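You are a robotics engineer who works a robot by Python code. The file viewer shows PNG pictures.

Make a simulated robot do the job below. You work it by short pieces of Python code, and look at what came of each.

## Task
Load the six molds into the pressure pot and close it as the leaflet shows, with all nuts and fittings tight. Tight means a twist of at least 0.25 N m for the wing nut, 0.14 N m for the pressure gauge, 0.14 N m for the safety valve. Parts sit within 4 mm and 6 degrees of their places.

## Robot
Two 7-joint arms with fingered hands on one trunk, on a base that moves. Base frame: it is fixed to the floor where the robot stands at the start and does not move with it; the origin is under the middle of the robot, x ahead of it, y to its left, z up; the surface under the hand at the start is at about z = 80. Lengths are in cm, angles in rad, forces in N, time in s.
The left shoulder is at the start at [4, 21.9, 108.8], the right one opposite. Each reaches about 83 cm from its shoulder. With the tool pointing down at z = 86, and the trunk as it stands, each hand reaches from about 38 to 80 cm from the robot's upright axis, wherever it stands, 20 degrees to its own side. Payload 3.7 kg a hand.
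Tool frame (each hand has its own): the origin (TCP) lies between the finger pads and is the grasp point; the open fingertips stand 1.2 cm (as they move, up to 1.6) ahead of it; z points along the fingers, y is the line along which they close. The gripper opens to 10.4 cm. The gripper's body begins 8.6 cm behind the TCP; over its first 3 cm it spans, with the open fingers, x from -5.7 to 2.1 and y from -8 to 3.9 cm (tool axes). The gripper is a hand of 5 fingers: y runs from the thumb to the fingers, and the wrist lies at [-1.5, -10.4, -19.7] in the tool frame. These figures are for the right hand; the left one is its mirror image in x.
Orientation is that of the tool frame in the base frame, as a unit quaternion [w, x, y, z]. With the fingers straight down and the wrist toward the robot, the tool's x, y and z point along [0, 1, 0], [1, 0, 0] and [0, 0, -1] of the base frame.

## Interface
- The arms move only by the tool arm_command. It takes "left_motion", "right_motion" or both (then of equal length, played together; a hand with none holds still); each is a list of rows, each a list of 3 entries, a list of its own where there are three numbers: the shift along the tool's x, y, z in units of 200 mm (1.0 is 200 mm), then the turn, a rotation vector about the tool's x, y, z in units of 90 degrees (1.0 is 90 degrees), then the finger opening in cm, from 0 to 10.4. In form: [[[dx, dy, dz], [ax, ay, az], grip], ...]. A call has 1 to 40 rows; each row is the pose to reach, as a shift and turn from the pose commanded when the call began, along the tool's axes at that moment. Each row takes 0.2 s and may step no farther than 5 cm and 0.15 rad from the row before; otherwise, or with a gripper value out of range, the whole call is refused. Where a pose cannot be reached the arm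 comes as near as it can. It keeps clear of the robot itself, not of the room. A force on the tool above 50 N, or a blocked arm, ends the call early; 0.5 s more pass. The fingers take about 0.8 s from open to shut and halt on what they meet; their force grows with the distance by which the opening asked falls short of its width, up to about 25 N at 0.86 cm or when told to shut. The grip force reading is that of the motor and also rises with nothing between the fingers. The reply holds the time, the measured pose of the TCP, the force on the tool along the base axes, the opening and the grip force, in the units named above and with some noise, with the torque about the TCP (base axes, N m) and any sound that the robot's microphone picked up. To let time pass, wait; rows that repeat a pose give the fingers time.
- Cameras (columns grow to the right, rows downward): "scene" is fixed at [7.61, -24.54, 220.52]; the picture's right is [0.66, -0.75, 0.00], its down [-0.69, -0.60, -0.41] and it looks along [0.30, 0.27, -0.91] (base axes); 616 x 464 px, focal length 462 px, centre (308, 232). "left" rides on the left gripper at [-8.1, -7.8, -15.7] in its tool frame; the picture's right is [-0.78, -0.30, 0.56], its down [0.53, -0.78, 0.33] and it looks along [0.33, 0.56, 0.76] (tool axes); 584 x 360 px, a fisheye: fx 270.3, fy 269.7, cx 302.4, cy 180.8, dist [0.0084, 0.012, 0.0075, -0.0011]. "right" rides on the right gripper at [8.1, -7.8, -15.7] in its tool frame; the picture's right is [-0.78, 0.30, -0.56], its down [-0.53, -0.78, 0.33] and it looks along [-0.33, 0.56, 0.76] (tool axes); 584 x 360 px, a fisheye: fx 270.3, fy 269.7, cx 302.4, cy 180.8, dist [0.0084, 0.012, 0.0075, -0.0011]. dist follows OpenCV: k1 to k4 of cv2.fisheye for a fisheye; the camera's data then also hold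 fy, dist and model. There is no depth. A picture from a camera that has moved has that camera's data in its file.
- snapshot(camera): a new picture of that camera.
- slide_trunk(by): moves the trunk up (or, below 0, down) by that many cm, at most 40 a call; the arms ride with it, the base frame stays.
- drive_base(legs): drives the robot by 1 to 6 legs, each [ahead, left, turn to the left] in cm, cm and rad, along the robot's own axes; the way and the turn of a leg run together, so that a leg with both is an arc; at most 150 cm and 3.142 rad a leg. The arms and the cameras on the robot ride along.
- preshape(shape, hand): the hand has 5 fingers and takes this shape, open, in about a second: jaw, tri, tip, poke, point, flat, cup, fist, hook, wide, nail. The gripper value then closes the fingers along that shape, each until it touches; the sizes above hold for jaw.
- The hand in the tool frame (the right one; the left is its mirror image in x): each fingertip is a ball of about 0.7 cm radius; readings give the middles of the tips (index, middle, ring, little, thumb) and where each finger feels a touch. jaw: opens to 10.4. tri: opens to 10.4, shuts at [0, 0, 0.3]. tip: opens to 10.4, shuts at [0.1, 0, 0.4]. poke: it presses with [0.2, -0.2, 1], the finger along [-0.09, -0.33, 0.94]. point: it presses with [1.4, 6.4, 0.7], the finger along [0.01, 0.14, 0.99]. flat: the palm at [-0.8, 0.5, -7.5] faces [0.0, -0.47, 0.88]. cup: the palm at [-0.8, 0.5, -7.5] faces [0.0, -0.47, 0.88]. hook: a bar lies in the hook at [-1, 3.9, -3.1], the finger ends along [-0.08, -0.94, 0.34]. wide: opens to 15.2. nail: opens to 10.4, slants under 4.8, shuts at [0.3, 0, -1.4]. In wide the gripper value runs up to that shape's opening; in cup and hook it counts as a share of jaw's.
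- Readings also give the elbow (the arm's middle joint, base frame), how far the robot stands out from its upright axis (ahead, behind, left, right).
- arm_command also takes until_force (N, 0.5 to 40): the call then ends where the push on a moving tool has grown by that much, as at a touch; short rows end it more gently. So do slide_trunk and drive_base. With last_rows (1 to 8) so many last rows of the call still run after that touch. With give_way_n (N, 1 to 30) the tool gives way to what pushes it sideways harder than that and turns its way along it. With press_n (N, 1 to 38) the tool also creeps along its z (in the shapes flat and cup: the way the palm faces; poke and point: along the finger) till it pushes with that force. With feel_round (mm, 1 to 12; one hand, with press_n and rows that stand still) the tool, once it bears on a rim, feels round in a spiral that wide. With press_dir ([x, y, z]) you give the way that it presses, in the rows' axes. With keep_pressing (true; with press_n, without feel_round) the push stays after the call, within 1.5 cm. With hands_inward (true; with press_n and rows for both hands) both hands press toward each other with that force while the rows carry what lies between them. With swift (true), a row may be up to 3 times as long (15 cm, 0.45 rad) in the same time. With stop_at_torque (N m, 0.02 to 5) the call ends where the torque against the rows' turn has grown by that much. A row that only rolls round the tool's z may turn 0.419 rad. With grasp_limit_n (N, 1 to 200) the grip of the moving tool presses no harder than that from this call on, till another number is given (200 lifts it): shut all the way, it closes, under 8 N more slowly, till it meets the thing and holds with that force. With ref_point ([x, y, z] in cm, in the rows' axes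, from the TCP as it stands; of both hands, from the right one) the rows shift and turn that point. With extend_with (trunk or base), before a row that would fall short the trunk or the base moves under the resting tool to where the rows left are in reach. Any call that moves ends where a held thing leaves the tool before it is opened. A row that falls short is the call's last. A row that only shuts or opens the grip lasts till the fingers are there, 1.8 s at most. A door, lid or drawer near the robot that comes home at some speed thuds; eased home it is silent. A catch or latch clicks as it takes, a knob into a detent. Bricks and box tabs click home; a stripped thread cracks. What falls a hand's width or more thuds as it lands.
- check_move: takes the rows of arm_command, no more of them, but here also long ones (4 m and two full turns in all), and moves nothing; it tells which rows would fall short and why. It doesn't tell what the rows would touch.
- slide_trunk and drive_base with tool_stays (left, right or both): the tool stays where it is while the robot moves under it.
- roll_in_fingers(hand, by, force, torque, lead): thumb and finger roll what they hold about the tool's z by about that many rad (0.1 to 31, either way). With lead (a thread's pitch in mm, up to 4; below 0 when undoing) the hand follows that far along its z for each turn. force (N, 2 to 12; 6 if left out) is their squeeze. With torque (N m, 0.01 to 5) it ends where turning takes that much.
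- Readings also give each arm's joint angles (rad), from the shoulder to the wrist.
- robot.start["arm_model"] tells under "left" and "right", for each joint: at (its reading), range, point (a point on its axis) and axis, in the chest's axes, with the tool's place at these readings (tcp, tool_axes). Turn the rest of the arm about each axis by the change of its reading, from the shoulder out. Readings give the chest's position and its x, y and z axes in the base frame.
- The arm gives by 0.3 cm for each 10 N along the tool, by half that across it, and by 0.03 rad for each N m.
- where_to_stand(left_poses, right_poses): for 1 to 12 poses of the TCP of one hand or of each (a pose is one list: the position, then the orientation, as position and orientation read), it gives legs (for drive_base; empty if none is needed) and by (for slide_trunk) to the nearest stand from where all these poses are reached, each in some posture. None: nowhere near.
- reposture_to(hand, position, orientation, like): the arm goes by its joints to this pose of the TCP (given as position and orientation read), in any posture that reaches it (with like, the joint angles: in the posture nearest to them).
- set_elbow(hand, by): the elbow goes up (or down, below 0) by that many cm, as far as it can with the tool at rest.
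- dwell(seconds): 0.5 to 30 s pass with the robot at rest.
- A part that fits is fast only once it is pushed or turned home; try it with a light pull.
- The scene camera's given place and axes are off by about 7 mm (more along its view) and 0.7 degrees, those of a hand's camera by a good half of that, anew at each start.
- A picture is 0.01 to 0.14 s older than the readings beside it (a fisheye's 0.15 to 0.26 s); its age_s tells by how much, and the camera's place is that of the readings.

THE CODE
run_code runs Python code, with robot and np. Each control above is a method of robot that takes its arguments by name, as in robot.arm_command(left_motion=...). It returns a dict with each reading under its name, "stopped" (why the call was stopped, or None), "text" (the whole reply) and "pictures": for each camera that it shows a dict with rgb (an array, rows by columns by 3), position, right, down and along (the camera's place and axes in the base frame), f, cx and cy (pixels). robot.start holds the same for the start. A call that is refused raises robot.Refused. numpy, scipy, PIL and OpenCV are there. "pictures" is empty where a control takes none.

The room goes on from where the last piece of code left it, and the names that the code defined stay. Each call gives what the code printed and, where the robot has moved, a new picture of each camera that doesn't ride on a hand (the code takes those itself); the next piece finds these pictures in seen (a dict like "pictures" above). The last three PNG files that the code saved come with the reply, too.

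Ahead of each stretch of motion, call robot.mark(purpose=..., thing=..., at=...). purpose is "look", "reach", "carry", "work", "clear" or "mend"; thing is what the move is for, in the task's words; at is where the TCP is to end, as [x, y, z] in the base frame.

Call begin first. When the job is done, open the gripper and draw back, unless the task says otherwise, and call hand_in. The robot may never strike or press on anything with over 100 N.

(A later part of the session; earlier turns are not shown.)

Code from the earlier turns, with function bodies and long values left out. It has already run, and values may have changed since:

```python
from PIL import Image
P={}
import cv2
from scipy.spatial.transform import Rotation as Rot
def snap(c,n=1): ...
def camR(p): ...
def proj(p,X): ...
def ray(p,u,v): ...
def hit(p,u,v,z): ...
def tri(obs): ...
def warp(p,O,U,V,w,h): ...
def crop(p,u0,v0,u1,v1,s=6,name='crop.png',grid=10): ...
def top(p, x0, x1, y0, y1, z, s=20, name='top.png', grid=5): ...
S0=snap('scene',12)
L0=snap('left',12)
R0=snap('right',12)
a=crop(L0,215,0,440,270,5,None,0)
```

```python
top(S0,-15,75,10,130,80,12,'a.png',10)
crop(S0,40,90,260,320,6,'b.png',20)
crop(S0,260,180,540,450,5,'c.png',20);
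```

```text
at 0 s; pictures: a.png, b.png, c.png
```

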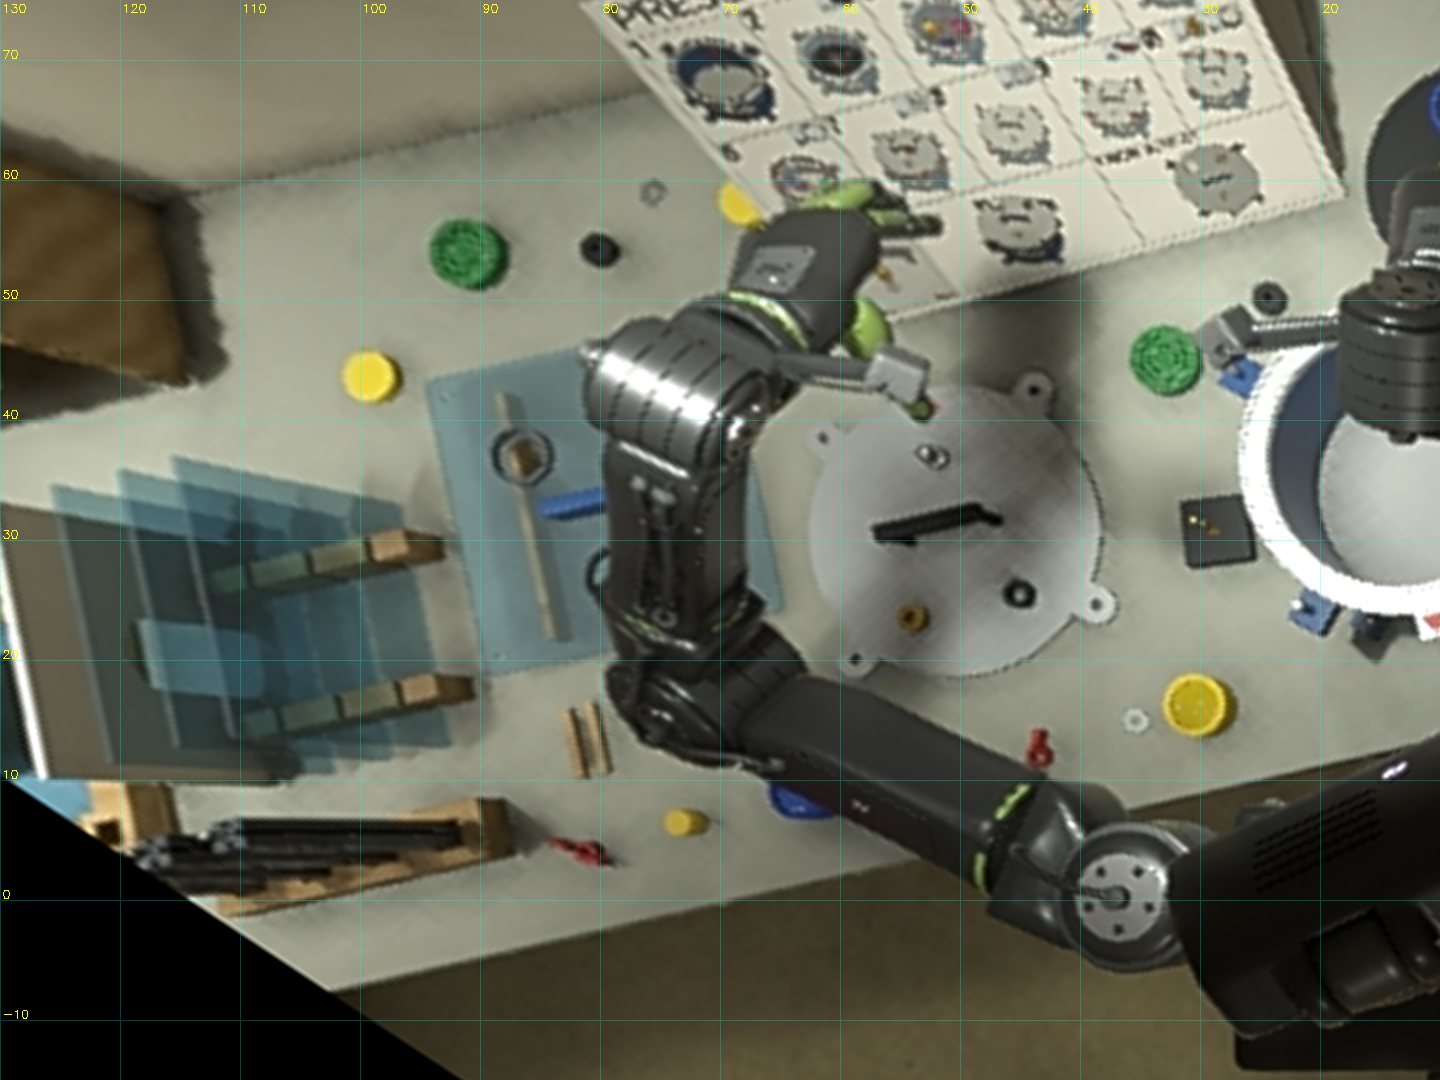

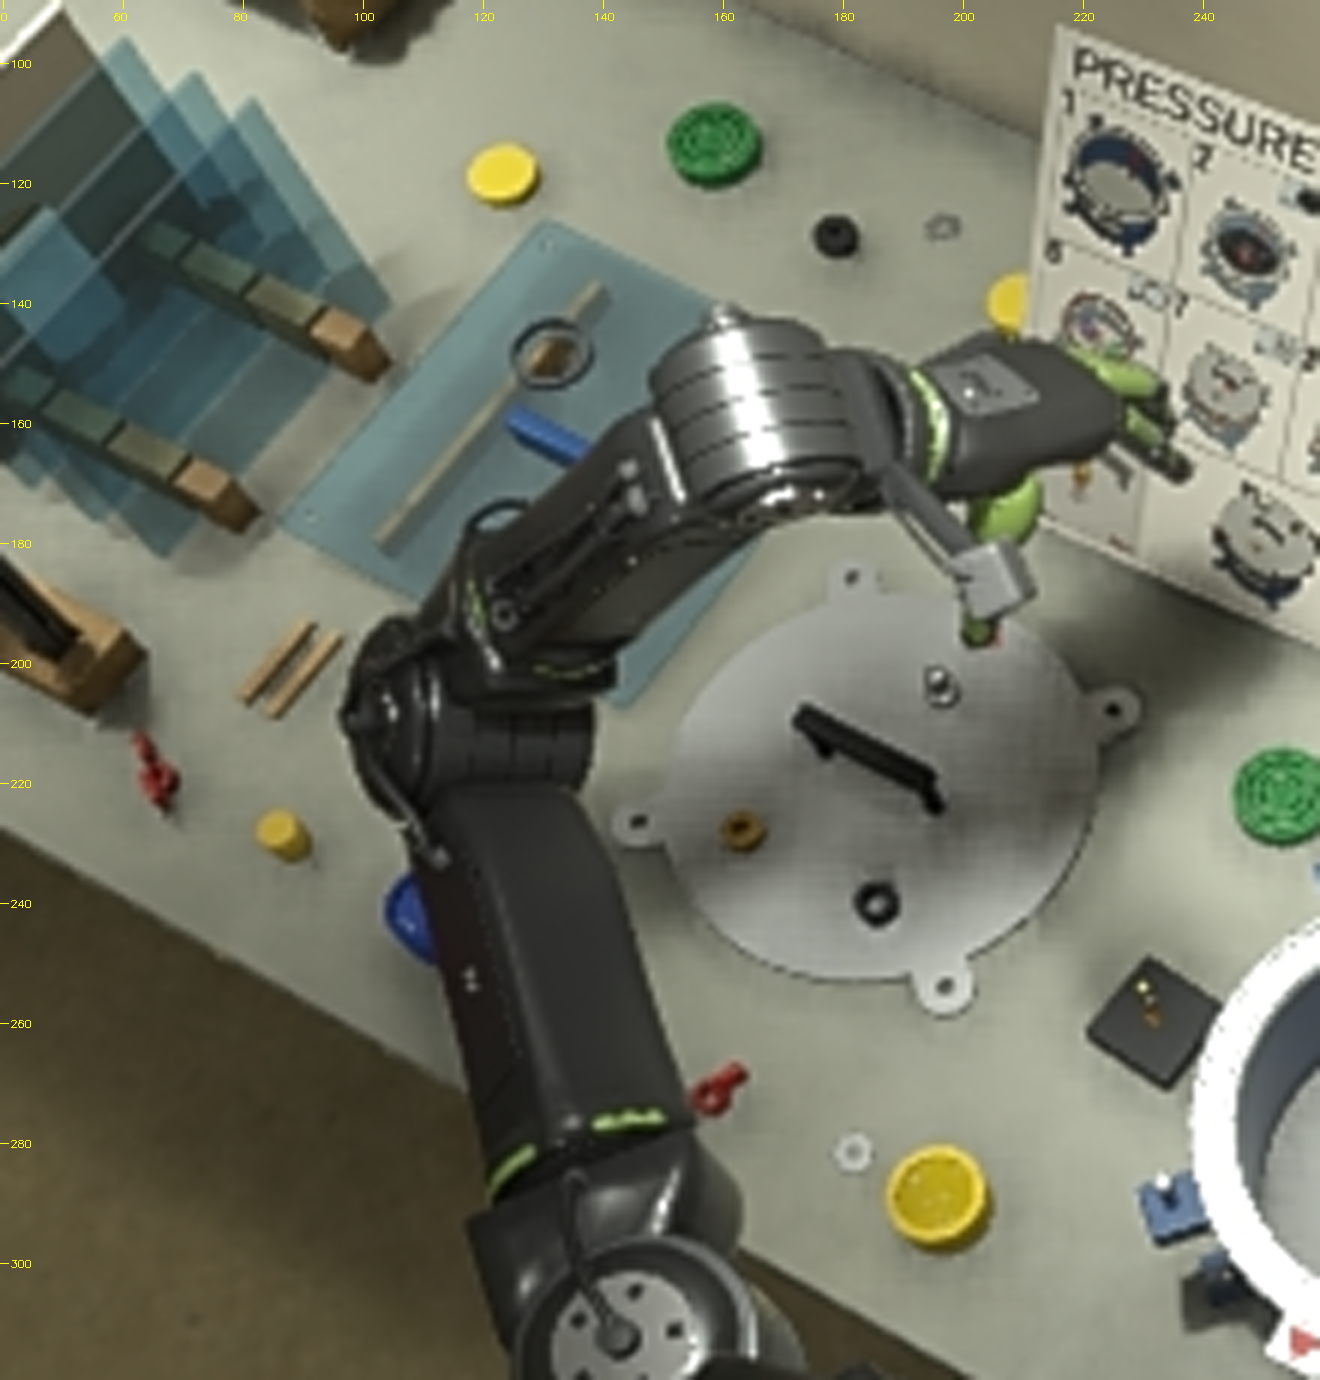

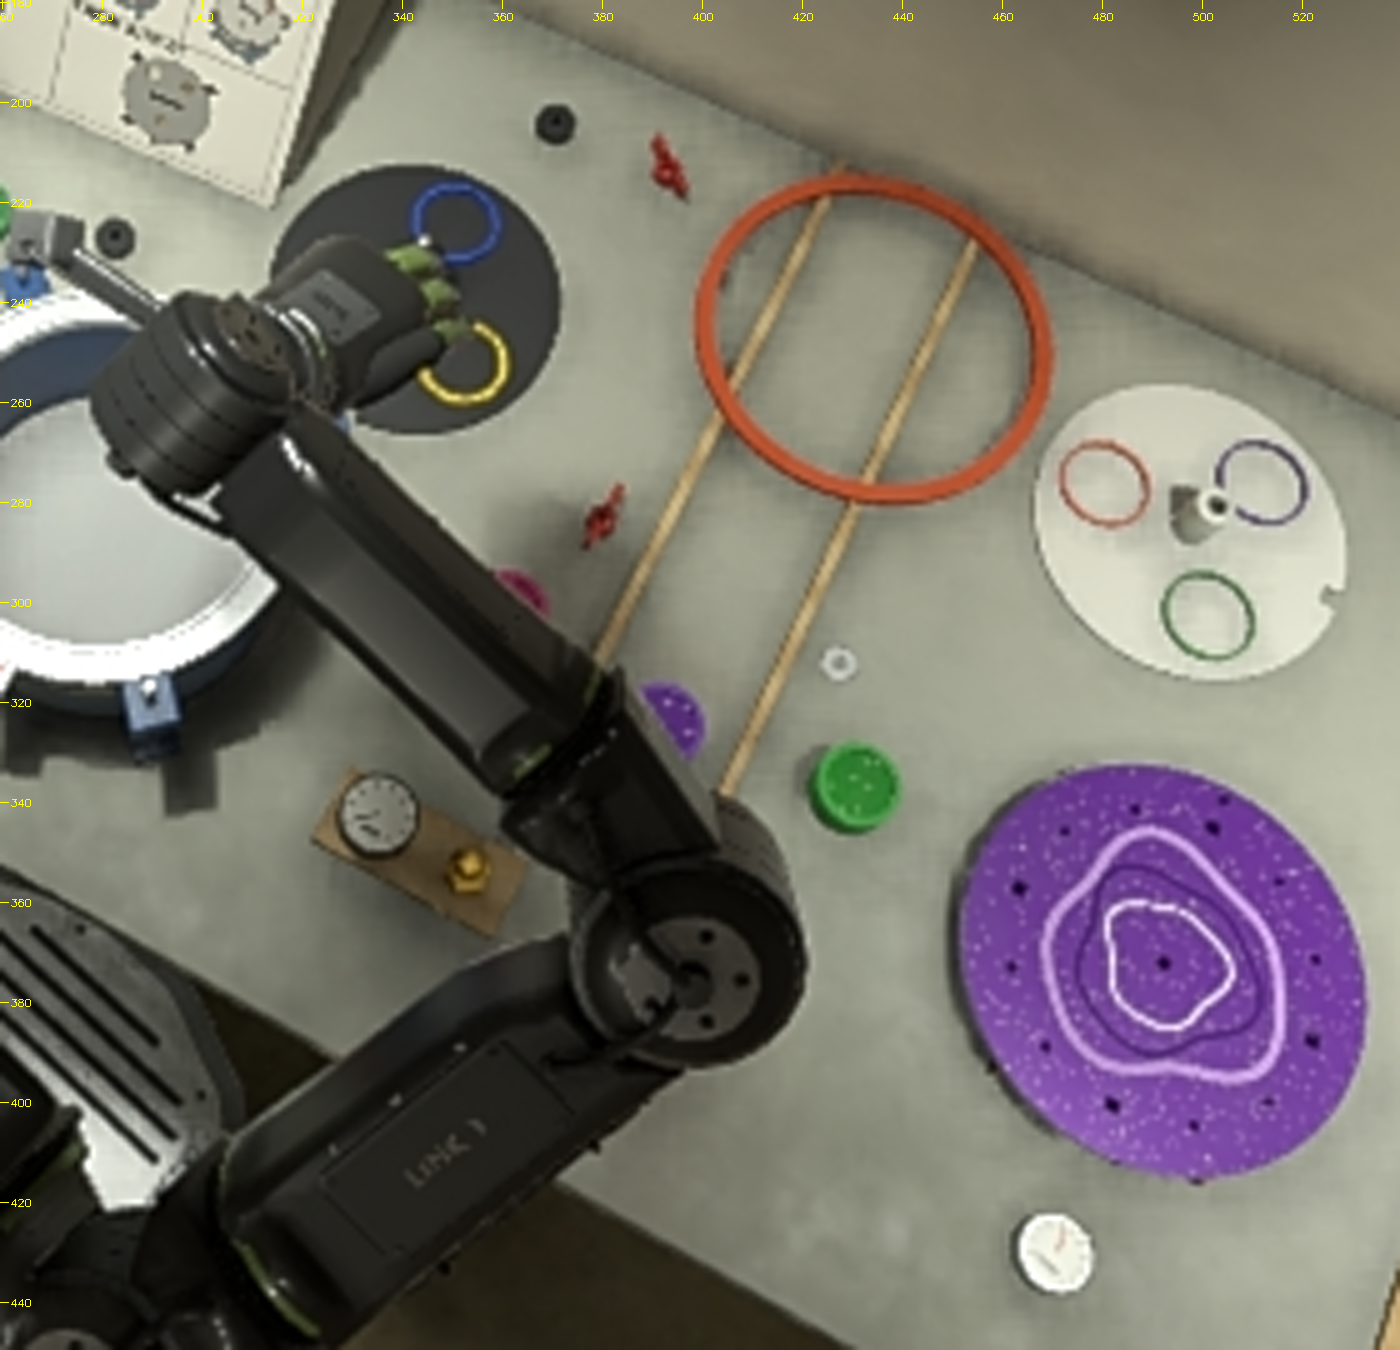

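```python
crop(L0,395,0,584,190,7,'a.png',10)
crop(R0,160,90,310,290,7,'b.png',10)
crop(R0,10,130,240,360,6,'c.png',10);
```

```text
at 0 s; pictures: a.png, b.png, c.png
```

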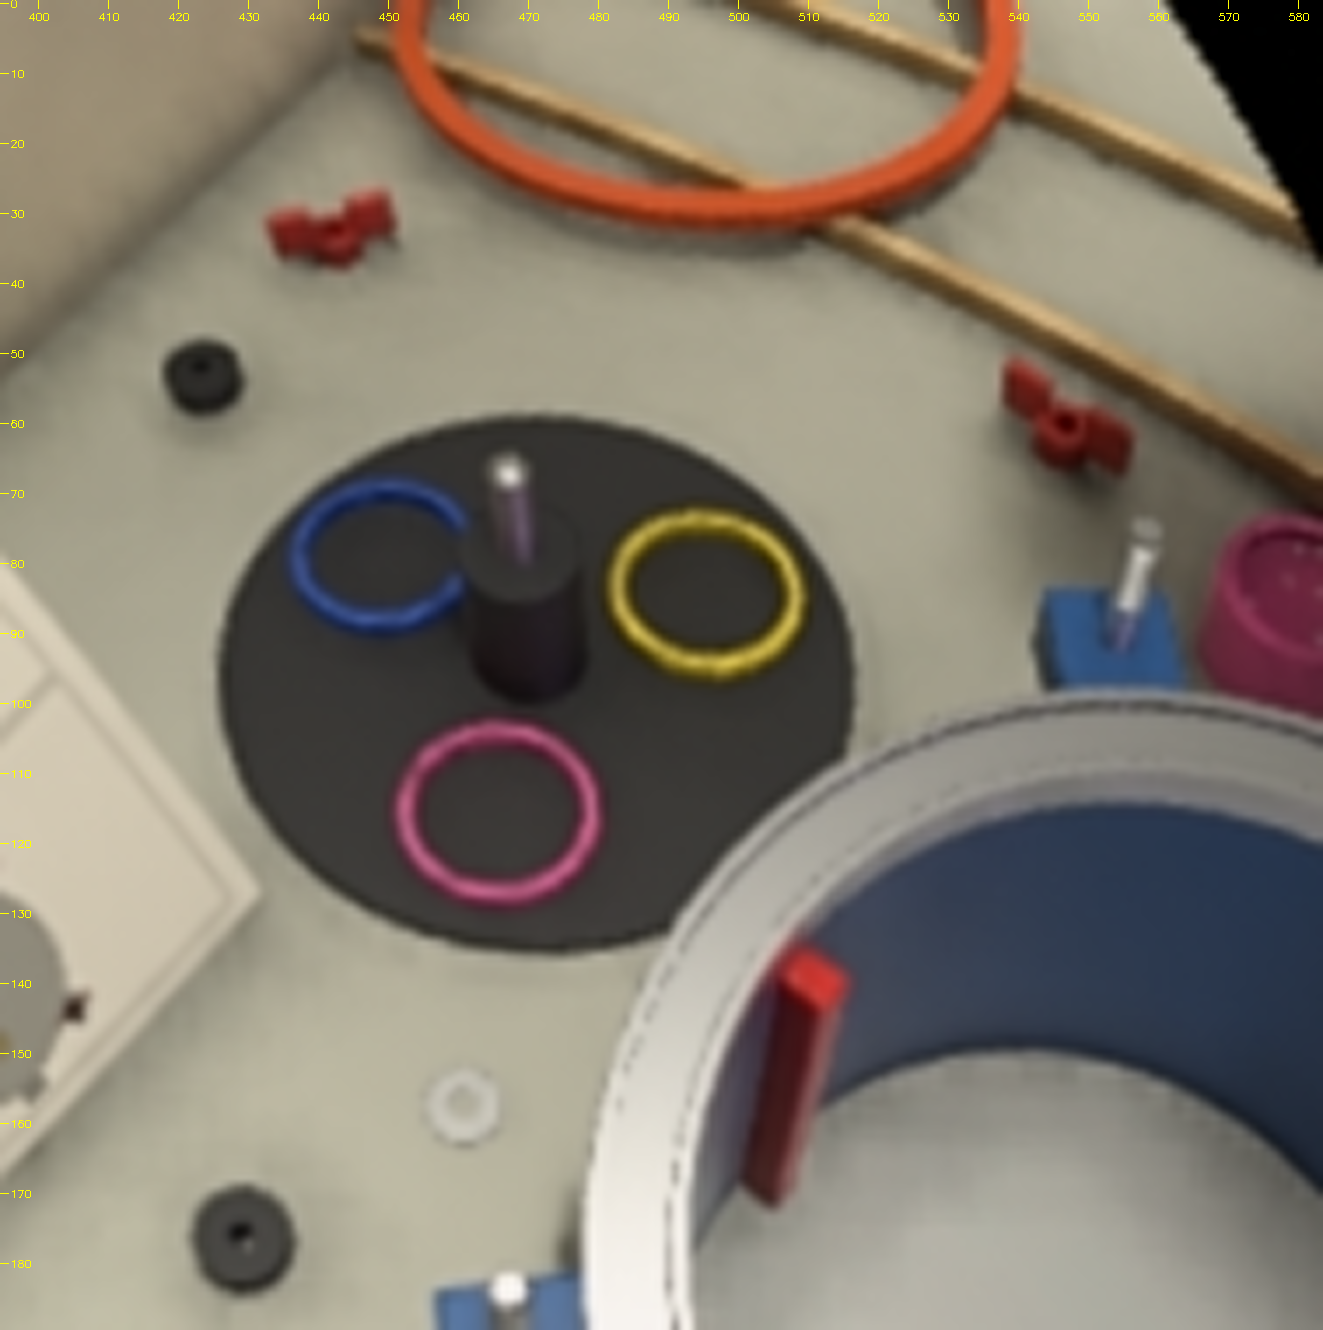

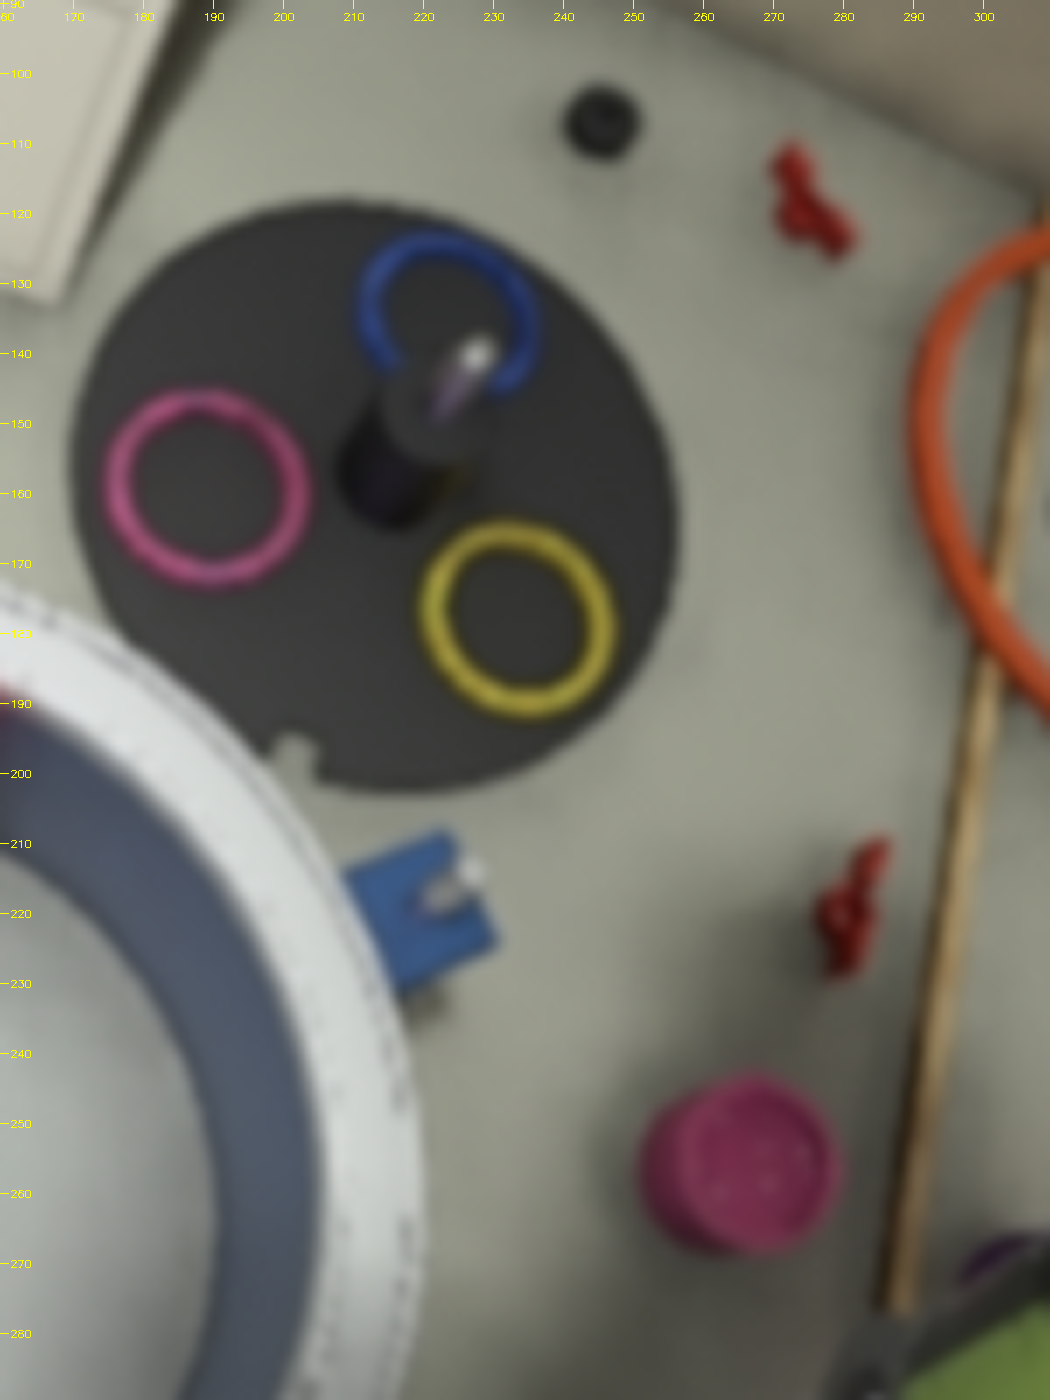

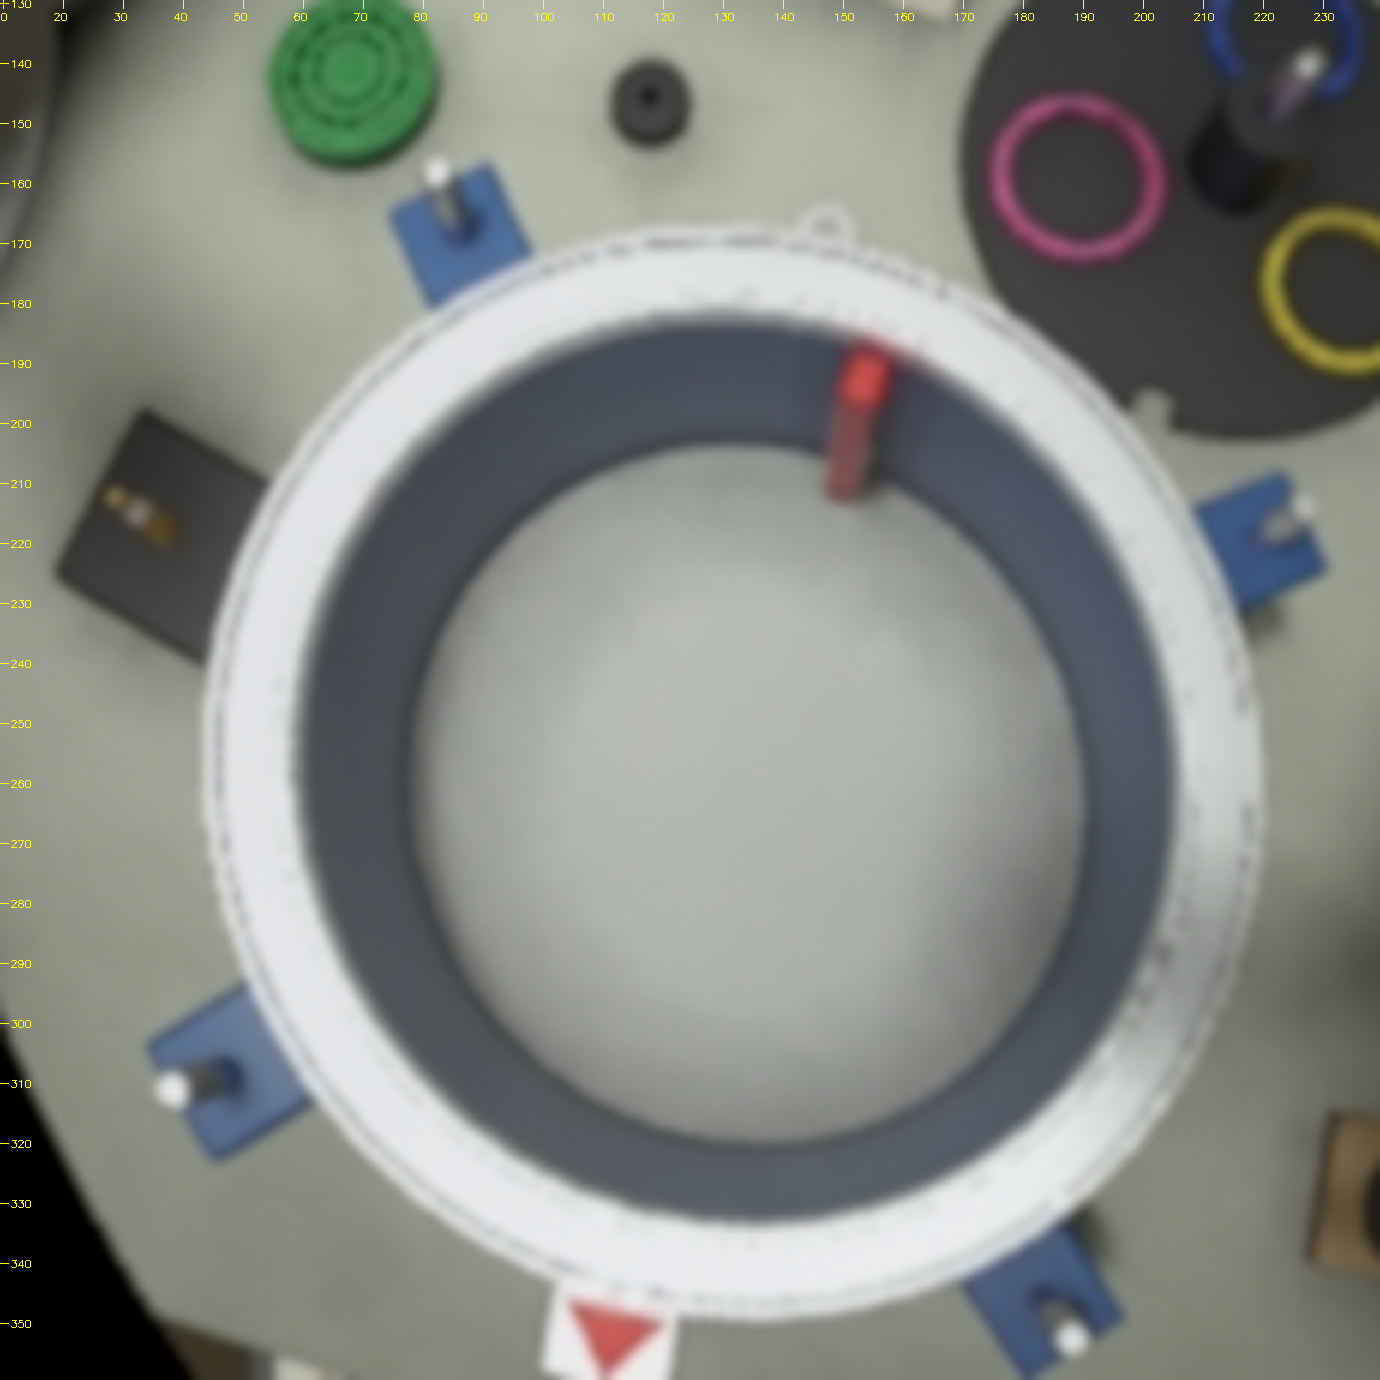

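```python
crop(L0,280,160,584,360,5,'a.png',10)
crop(S0,215,195,375,345,8,'b.png',10)
crop(R0,220,250,420,360,7,'c.png',10);
```

```text
at 0 s; pictures: a.png, b.png, c.png
```

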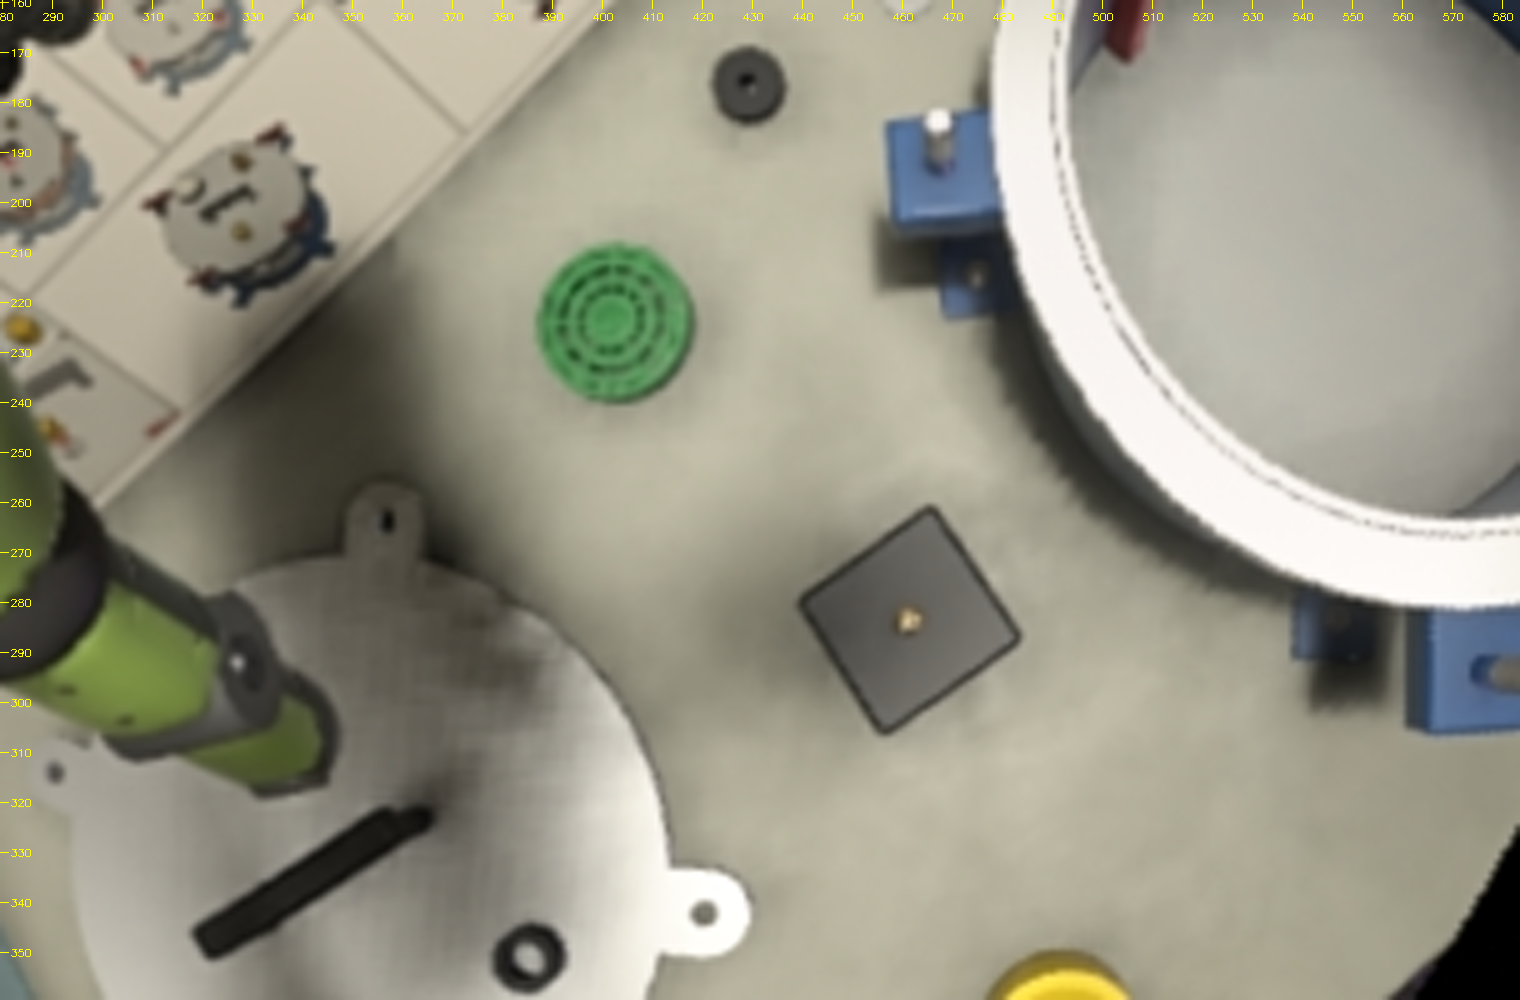

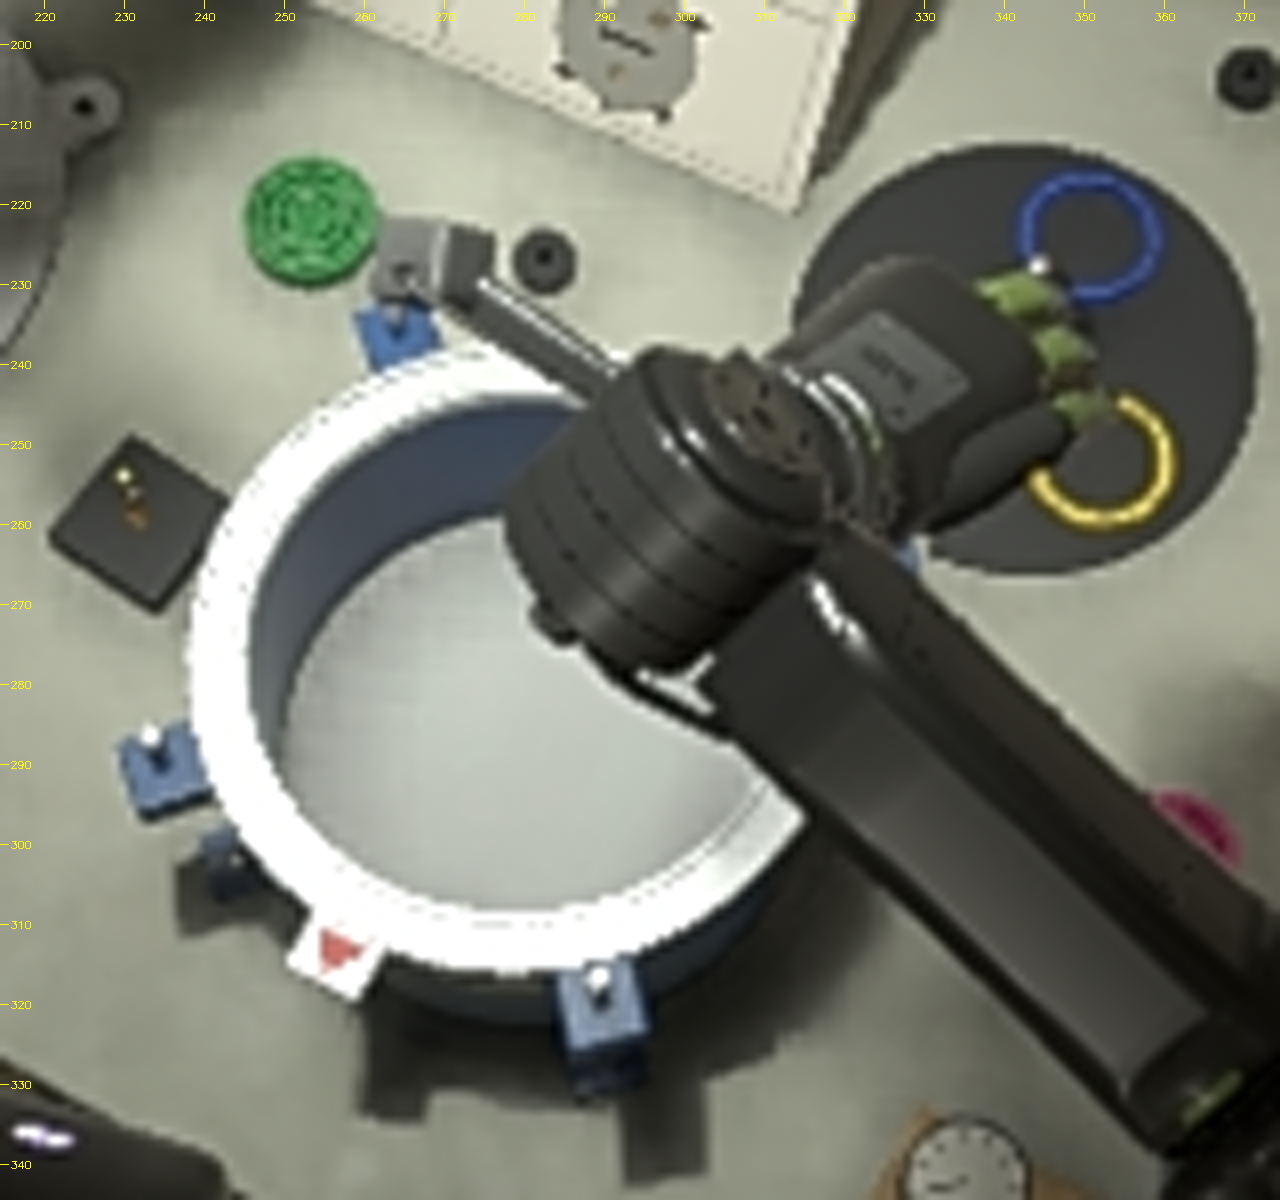

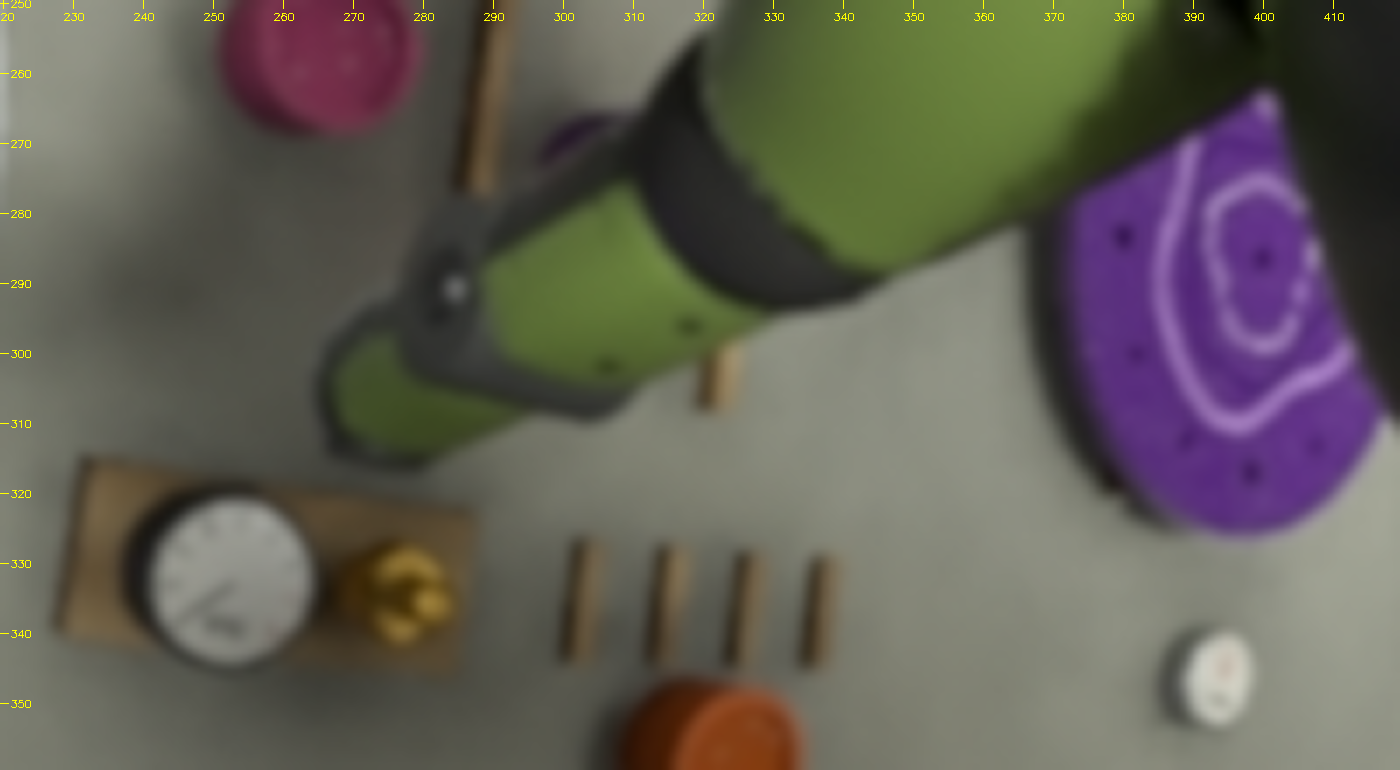

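```python
from scipy.optimize import least_squares
np.set_printoptions(precision=2,suppress=True,linewidth=170)
PIC={}; OBS={}; CAL={c:np.zeros(6) for c in ['scene','left','right']}
def orth(R):
    u,s,vt=np.linalg.svd(R); return u@vt
def corr(p,c6):
    R=orth(camR(p)); q=dict(p)
    q['position']=p['position']+c6[:3]@R
    R2=Rot.from_rotvec(c6[3:]).as_matrix().T@R
    q['right'],q['down'],q['along']=R2
    return q
def reg(name,p,cam): p['cam']=cam; PIC[name]=p
def C(name): return corr(PIC[name],CAL[PIC[name]['cam']])
reg('S0',S0,'scene');reg('L0',L0,'left');reg('R0',R0,'right')
def add(pic,d):
    for k,v in d.items(): OBS.setdefault(k,{})[pic]=np.array(v,float)
add('L0',dict(puckF=(423.2,51.9),pinT=(467.1,66.2),pinB=(469.4,79.8),rPink=(465.6,115.5),rYel=(495.4,84.2),rBlue=(449.4,78.9),wash1=(460.8,157.6),puckN=(428.9,175.8),sFL=(467.2,183.6),sFR=(558.2,75.5),wnB=(546.8,59.9),wnA=(442.2,32.8),leafBR=(431.8,126.8),ribT=(510.5,138.8),gdisc=(401.7,223.3),dart=(461.1,283.7),plFL=(439.3,280.1),plNL=(456.5,306.7),plNR=(483.7,286.9),lidFR=(356.9,263.7),lidNR=(420.5,342.1),lidFL=(290.5,313.9),portB=(385.3,351.1)))
add('R0',dict(puckF=(246.1,105.9),pinT=(228.1,139.8),pinB=(222.4,148.8),rPink=(189.2,159.1),rYel=(233.5,177.9),rBlue=(223.5,135.5),sFR=(226.9,213.8),wnB=(280.8,220.4),leafBR=(167.8,133.2),sFL=(82.3,158.2),sNL=(38.3,311.0),sNR=(188.2,352.5),puckN=(117.8,145.5),wash1=(147.2,167.8),ribT=(153.8,192.5),gdisc=(68,141.2),dart=(28.7,212.2),plFL=(33.5,197.5),plNL=(18.7,225.3),gauge=(252.5,332.4),valve=(280.9,335.2),pdisc=(399.8,286.5),timer=(393.8,346.4)))
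add('S0',dict(gdisc=(253.3,221.8),puckN=(282.5,226.6),leafBR=(313.9,221.3),pinT=(344.4,227.6),rBlue=(350.8,224),rYel=(352.3,251.8),puckF=(370.6,203.6),dart=(229.9,253.9),plFL=(230.8,248.9),plNL=(220.5,261.8),plNR=(234.1,271.3),sNL=(233.3,286.4),sNR=(289.4,316.6),lidFR=(225.1,207.8),lidNR=(197,253.8),lidFL=(181.5,185.8),portB=(185.7,240),wnB=(379.9,283.3),wnA=(392.9,213.5),gauge=(335.3,342.1),valve=(353.7,352.7),pdisc=(492.3,372.1),timer=(470.7,429.9)))
PTS={}; ZPRI={'wash1':(80.2,.4)}
def bundle(verbose=True):
    names=[k for k in OBS if len(OBS[k])>=2]
    X0=[tri([(C(pn),*uv) for pn,uv in OBS[k].items()])[0] for k in names]
    cams=list(CAL)
    def res(x,det=False):
        cal={c:x[6*i:6*i+6] for i,c in enumerate(cams)}
        X=x[18:].reshape(-1,3); r=[]; D={}
        for pn,p in PIC.items():
            idx=[i for i,k in enumerate(names) if pn in OBS[k]]
            if not idx: continue
            q=corr(p,cal[p['cam']])
            e=proj(q,X[idx])-np.array([OBS[names[i]][pn] for i in idx])
            r.append(e.ravel()/.5)
            for i,ee in zip(idx,e): D.setdefault(names[i],{})[pn]=ee
        for c in cams:
            s=(np.array([.7,.7,1.0,.012,.012,.012]) if c=='scene' else np.array([.3,.3,.4,.006,.006,.006]))
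            r.append(cal[c]/s)
        for k,(z,s) in ZPRI.items():
            if k in names: r.append([(X[names.index(k),2]-z)/s])
        return D if det else np.concatenate(r)
    x0=np.concatenate([CAL[c] for c in cams]+X0)
    s=least_squares(res,x0,loss='soft_l1',f_scale=2,x_scale='jac')
    for i,c in enumerate(cams): CAL[c]=s.x[6*i:6*i+6]
    D=res(s.x,True)
    for i,k in enumerate(names):
        PTS[k]=s.x[18:].reshape(-1,3)[i]
        if verbose: print(k,PTS[k],{a:np.round(b,1).tolist() for a,b in D[k].items()})
    for c in cams: print(c,CAL[c][:3],np.degrees(CAL[c][3:]))
bundle()
```

```text
puckF [79.21  7.23 81.52] {'S0': [-0.0, 0.0], 'L0': [-0.0, 0.0], 'R0': [0.0, 0.0]}
pinT [63.19  6.53 88.78] {'S0': [-0.1, 0.1], 'L0': [-0.1, -0.1], 'R0': [-0.0, 0.1]}
pinB [63.33  6.36 84.68] {'L0': [-0.3, -0.3], 'R0': [-0.2, 0.4]}
rPink [59.43 10.88 80.81] {'L0': [0.0, 0.0], 'R0': [0.0, -0.0]}
rYel [61.46  0.98 80.69] {'S0': [-0.1, 0.2], 'L0': [-0.1, -0.1], 'R0': [0.0, -0.0]}
rBlue [69.    7.64 80.69] {'S0': [-0.1, 0.3], 'L0': [-0.0, 0.1], 'R0': [0.1, -0.2]}
wash1 [53.1  16.92 80.16] {'L0': [-0.2, -0.3], 'R0': [-0.2, 0.3]}
puckN [53.03 24.05 81.44] {'S0': [-0.0, -0.0], 'L0': [0.0, 0.0], 'R0': [0.0, 0.0]}
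sFL [43.14 21.76 97.02] {'L0': [0.0, 0.1], 'R0': [0.0, -0.1]}
sFR [47.63  1.72 96.86] {'L0': [-0.1, -0.1], 'R0': [-0.1, 0.2]}
wnB [ 58.75 -12.39  81.02] {'S0': [0.0, 0.0], 'L0': [0.3, 0.3], 'R0': [0.1, -0.4]}
wnA [81.54 -0.64 80.96] {'S0': [0.0, -0.2], 'L0': [0.1, 0.0]}
leafBR [61.84 17.77 80.4 ] {'S0': [0.0, -0.1], 'L0': [0.1, 0.1], 'R0': [0.0, -0.1]}
ribT [46.21 11.92 92.28] {'L0': [0.2, 0.2], 'R0': [0.1, -0.2]}
gdisc [48.02 32.7  81.31] {'S0': [-0.0, -0.3], 'L0': [0.2, 0.3], 'R0': [0.2, -0.2]}
dart [33.68 28.26 86.2 ] {'S0': [0.3, 0.2], 'L0': [0.0, 0.1], 'R0': [-0.1, -0.1]}
plFL [36.03 31.32 81.22] {'S0': [0.0, 0.1], 'L0': [-0.1, -0.2], 'R0': [-0.2, 0.1]}
plNL [30.7  30.63 81.41] {'S0': [-0.0, -0.1], 'L0': [-0.1, -0.2], 'R0': [-0.1, 0.2]}
plNR [31.36 25.31 80.66] {'S0': [-0.0, 0.0], 'L0': [-0.0, -0.0]}
lidFR [45.53 43.57 81.1 ] {'S0': [-0.0, 0.0], 'L0': [-0.0, -0.0]}
lidNR [27.7  38.45 81.  ] {'S0': [0.1, 0.0], 'L0': [-0.0, 0.1]}
lidFL [41.65 60.88 81.5 ] {'S0': [0.0, -0.2], 'L0': [0.1, 0.1]}
portB [28.54 44.58 81.53] {'S0': [-0.0, -0.0], 'L0': [0.0, -0.0]}
sNL [25.3 16.5 97. ] {'S0': [-0.0, -0.0], 'R0': [0.0, 0.0]}
sNR [29.16 -0.98 97.1 ] {'S0': [-0.2, 0.0], 'R0': [0.1, -0.0]}
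gauge [ 34.51 -13.75  84.58] {'S0': [-0.1, 0.0], 'R0': [0.0, -0.0]}
valve [ 35.8  -19.71  84.16] {'S0': [0.1, -0.1], 'R0': [-0.1, 0.1]}
pdisc [ 58.08 -53.34  82.71] {'S0': [0.0, -0.1], 'R0': [-0.0, 0.1]}
timer [ 41.08 -57.16  81.82] {'S0': [0.0, -0.0], 'R0': [-0.0, 0.0]}
scene [ 0.23 -0.12  0.27] [0.79 0.68 0.18]
left [0.01 0.   0.29] [ 0.06  0.02 -0.15]
right [ 0.08  0.06 -0.35] [-0.1  -0.21 -0.02]
at 0 s; pictures: none, as the robot has not moved
```

```python
from scipy.ndimage import map_coordinates, gaussian_filter1d
def circ(c,R,a): return np.stack([c[0]+R*np.cos(a),c[1]+R*np.sin(a),np.full_like(a,c[2])],-1)
def samp(p,uv):
    im=p['rgb'].astype(np.float32)
    return np.stack([map_coordinates(im[...,k],[uv[...,1],uv[...,0]],order=1,mode='nearest') for k in range(3)],-1)
def edges(pn,c,R,a0=0,a1=360,w=.6,n=72,sign=0,vec=(1,1,1),thr=3):
    p=C(pn) if isinstance(pn,str) else pn; out=[]
    rs=np.linspace(-w,w,41); vec=np.array(vec,float); vec/=np.abs(vec).sum()
    for a in np.radians(np.linspace(a0,a1,n,endpoint=False)):
        X=np.stack([c[0]+(R+rs)*np.cos(a),c[1]+(R+rs)*np.sin(a),np.full(41,c[2])],-1)
        uv=proj(p,X); H,W=p['rgb'].shape[:2]
        if uv.min()<1 or uv[:,0].max()>W-2 or uv[:,1].max()>H-2: continue
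        step=np.linalg.norm(uv[-1]-uv[0])/40
        s=samp(p,uv); sg=max(.8/step,.8)
        g=gaussian_filter1d(s,sg,axis=0,order=1,mode='nearest')/step
        g=np.linalg.norm(g,axis=1)/1.7 if sign==0 else sign*(g@vec)
        i=int(np.argmax(g))
        if i<2 or i>38 or g[i]<thr: continue
        d=.5*(g[i-1]-g[i+1])/(g[i-1]-2*g[i]+g[i+1]-1e-9)
        out.append(uv[i]+d*(uv[i+1]-uv[i-1])/2)
    return np.array(out).reshape(-1,2)
def hits(p,uv,z): return np.array([hit(p,u,v,z) for u,v in uv]).reshape(-1,3)
def fitcirc(specs,c,R,fixz=False,fixR=False,it=3,w=.6,verbose=True,**kw):
    c=np.array(c,float)
    for k in range(it):
        E=[]
        for sp in specs:
            p=C(sp[0]) if isinstance(sp[0],str) else sp[0]
            uv=edges(p,c,R,*sp[1:3],w=w if k==0 else max(w*.6,.2),**kw)
            if len(uv): E.append((p,np.array([ray(p,*q) for q in uv]),uv))
        def res(x):
            z=c[2] if fixz else x[2]; r=R if fixR else x[3]; o=[]
            for p,d,_ in E:
                t=(z-p['position'][2])/d[:,2]; X=p['position']+d*t[:,None]
                o.append((np.hypot(X[:,0]-x[0],X[:,1]-x[1])-r)/t*p['f'])
            return np.concatenate(o+[[1e-3*(x[2]-c[2]),1e-3*(x[3]-R)]])
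        s=least_squares(res,[*c,R],loss='cauchy',f_scale=.4)
        c=np.array([s.x[0],s.x[1],c[2] if fixz else s.x[2]]); R=R if fixR else s.x[3]
    r=res(s.x)
    if verbose: print('circle',c,round(R,2),'n',len(r),'med px',np.median(np.abs(r)).round(2))
    return c,R
print('rim outer');  rimO=fitcirc([('R0',0,360),('L0',-30,120),('S0',60,250)],[37.1,9.8,93],12.1,sign=-1)
print('rim inner');  rimI=fitcirc([('R0',0,360),('S0',40,120)],[37.1,9.8,93],10,sign=1)
print('floor');  flo=fitcirc([('R0',0,360),('L0',-80,10),('S0',20,110)],[37.1,9.8,81],10,sign=-1)
print('black tray'); bt=fitcirc([('R0',-140,120),('L0',-100,150),('S0',-140,70)],[63.2,6.5,80.4],9.6,sign=1)
print('white tray'); wt=fitcirc([('S0',0,360)],[82.6,-40.1,80.4],9.6,sign=-1,fixz=True,w=1.2)
print('gasket out'); go=fitcirc([('S0',0,360),('L0',60,220),('R0',30,200)],[80.5,-17.7,81.5],11.5,sign=-1,vec=(1,-1,0),w=1.)
print('gasket in'); gi=fitcirc([('S0',0,360),('L0',60,220),('R0',30,200)],[80.5,-17.7,81.5],10.2,sign=1,vec=(1,-1,0),w=1.)
top(C('R0'),20,55,-8,28,93,35,'a.png',5)
top(C('L0'),20,55,-8,28,93,35,'b.png',5)
top(C('S0'),20,100,-60,30,80.5,15,'c.png',5);
```

```text
rim outer
circle [36.94  9.87 93.92] 11.99 n 208 med px 0.15
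rim inner
circle [36.93  9.87 93.68] 9.94 n 146 med px 0.12
floor
circle [37.    9.86 81.16] 10.01 n 197 med px 0.1
black tray
circle [63.26  6.52 80.25] 9.81 n 218 med px 0.13
white tray
circle [ 83.15 -40.94  80.4 ] 9.8 n 73 med px 0.07
gasket out
circle [ 80.39 -18.19  81.45] 11.69 n 218 med px 0.17
gasket in
circle [ 80.23 -18.17  81.84] 10.35 n 218 med px 0.15
at 0 s; pictures: a.png, b.png, c.png
```

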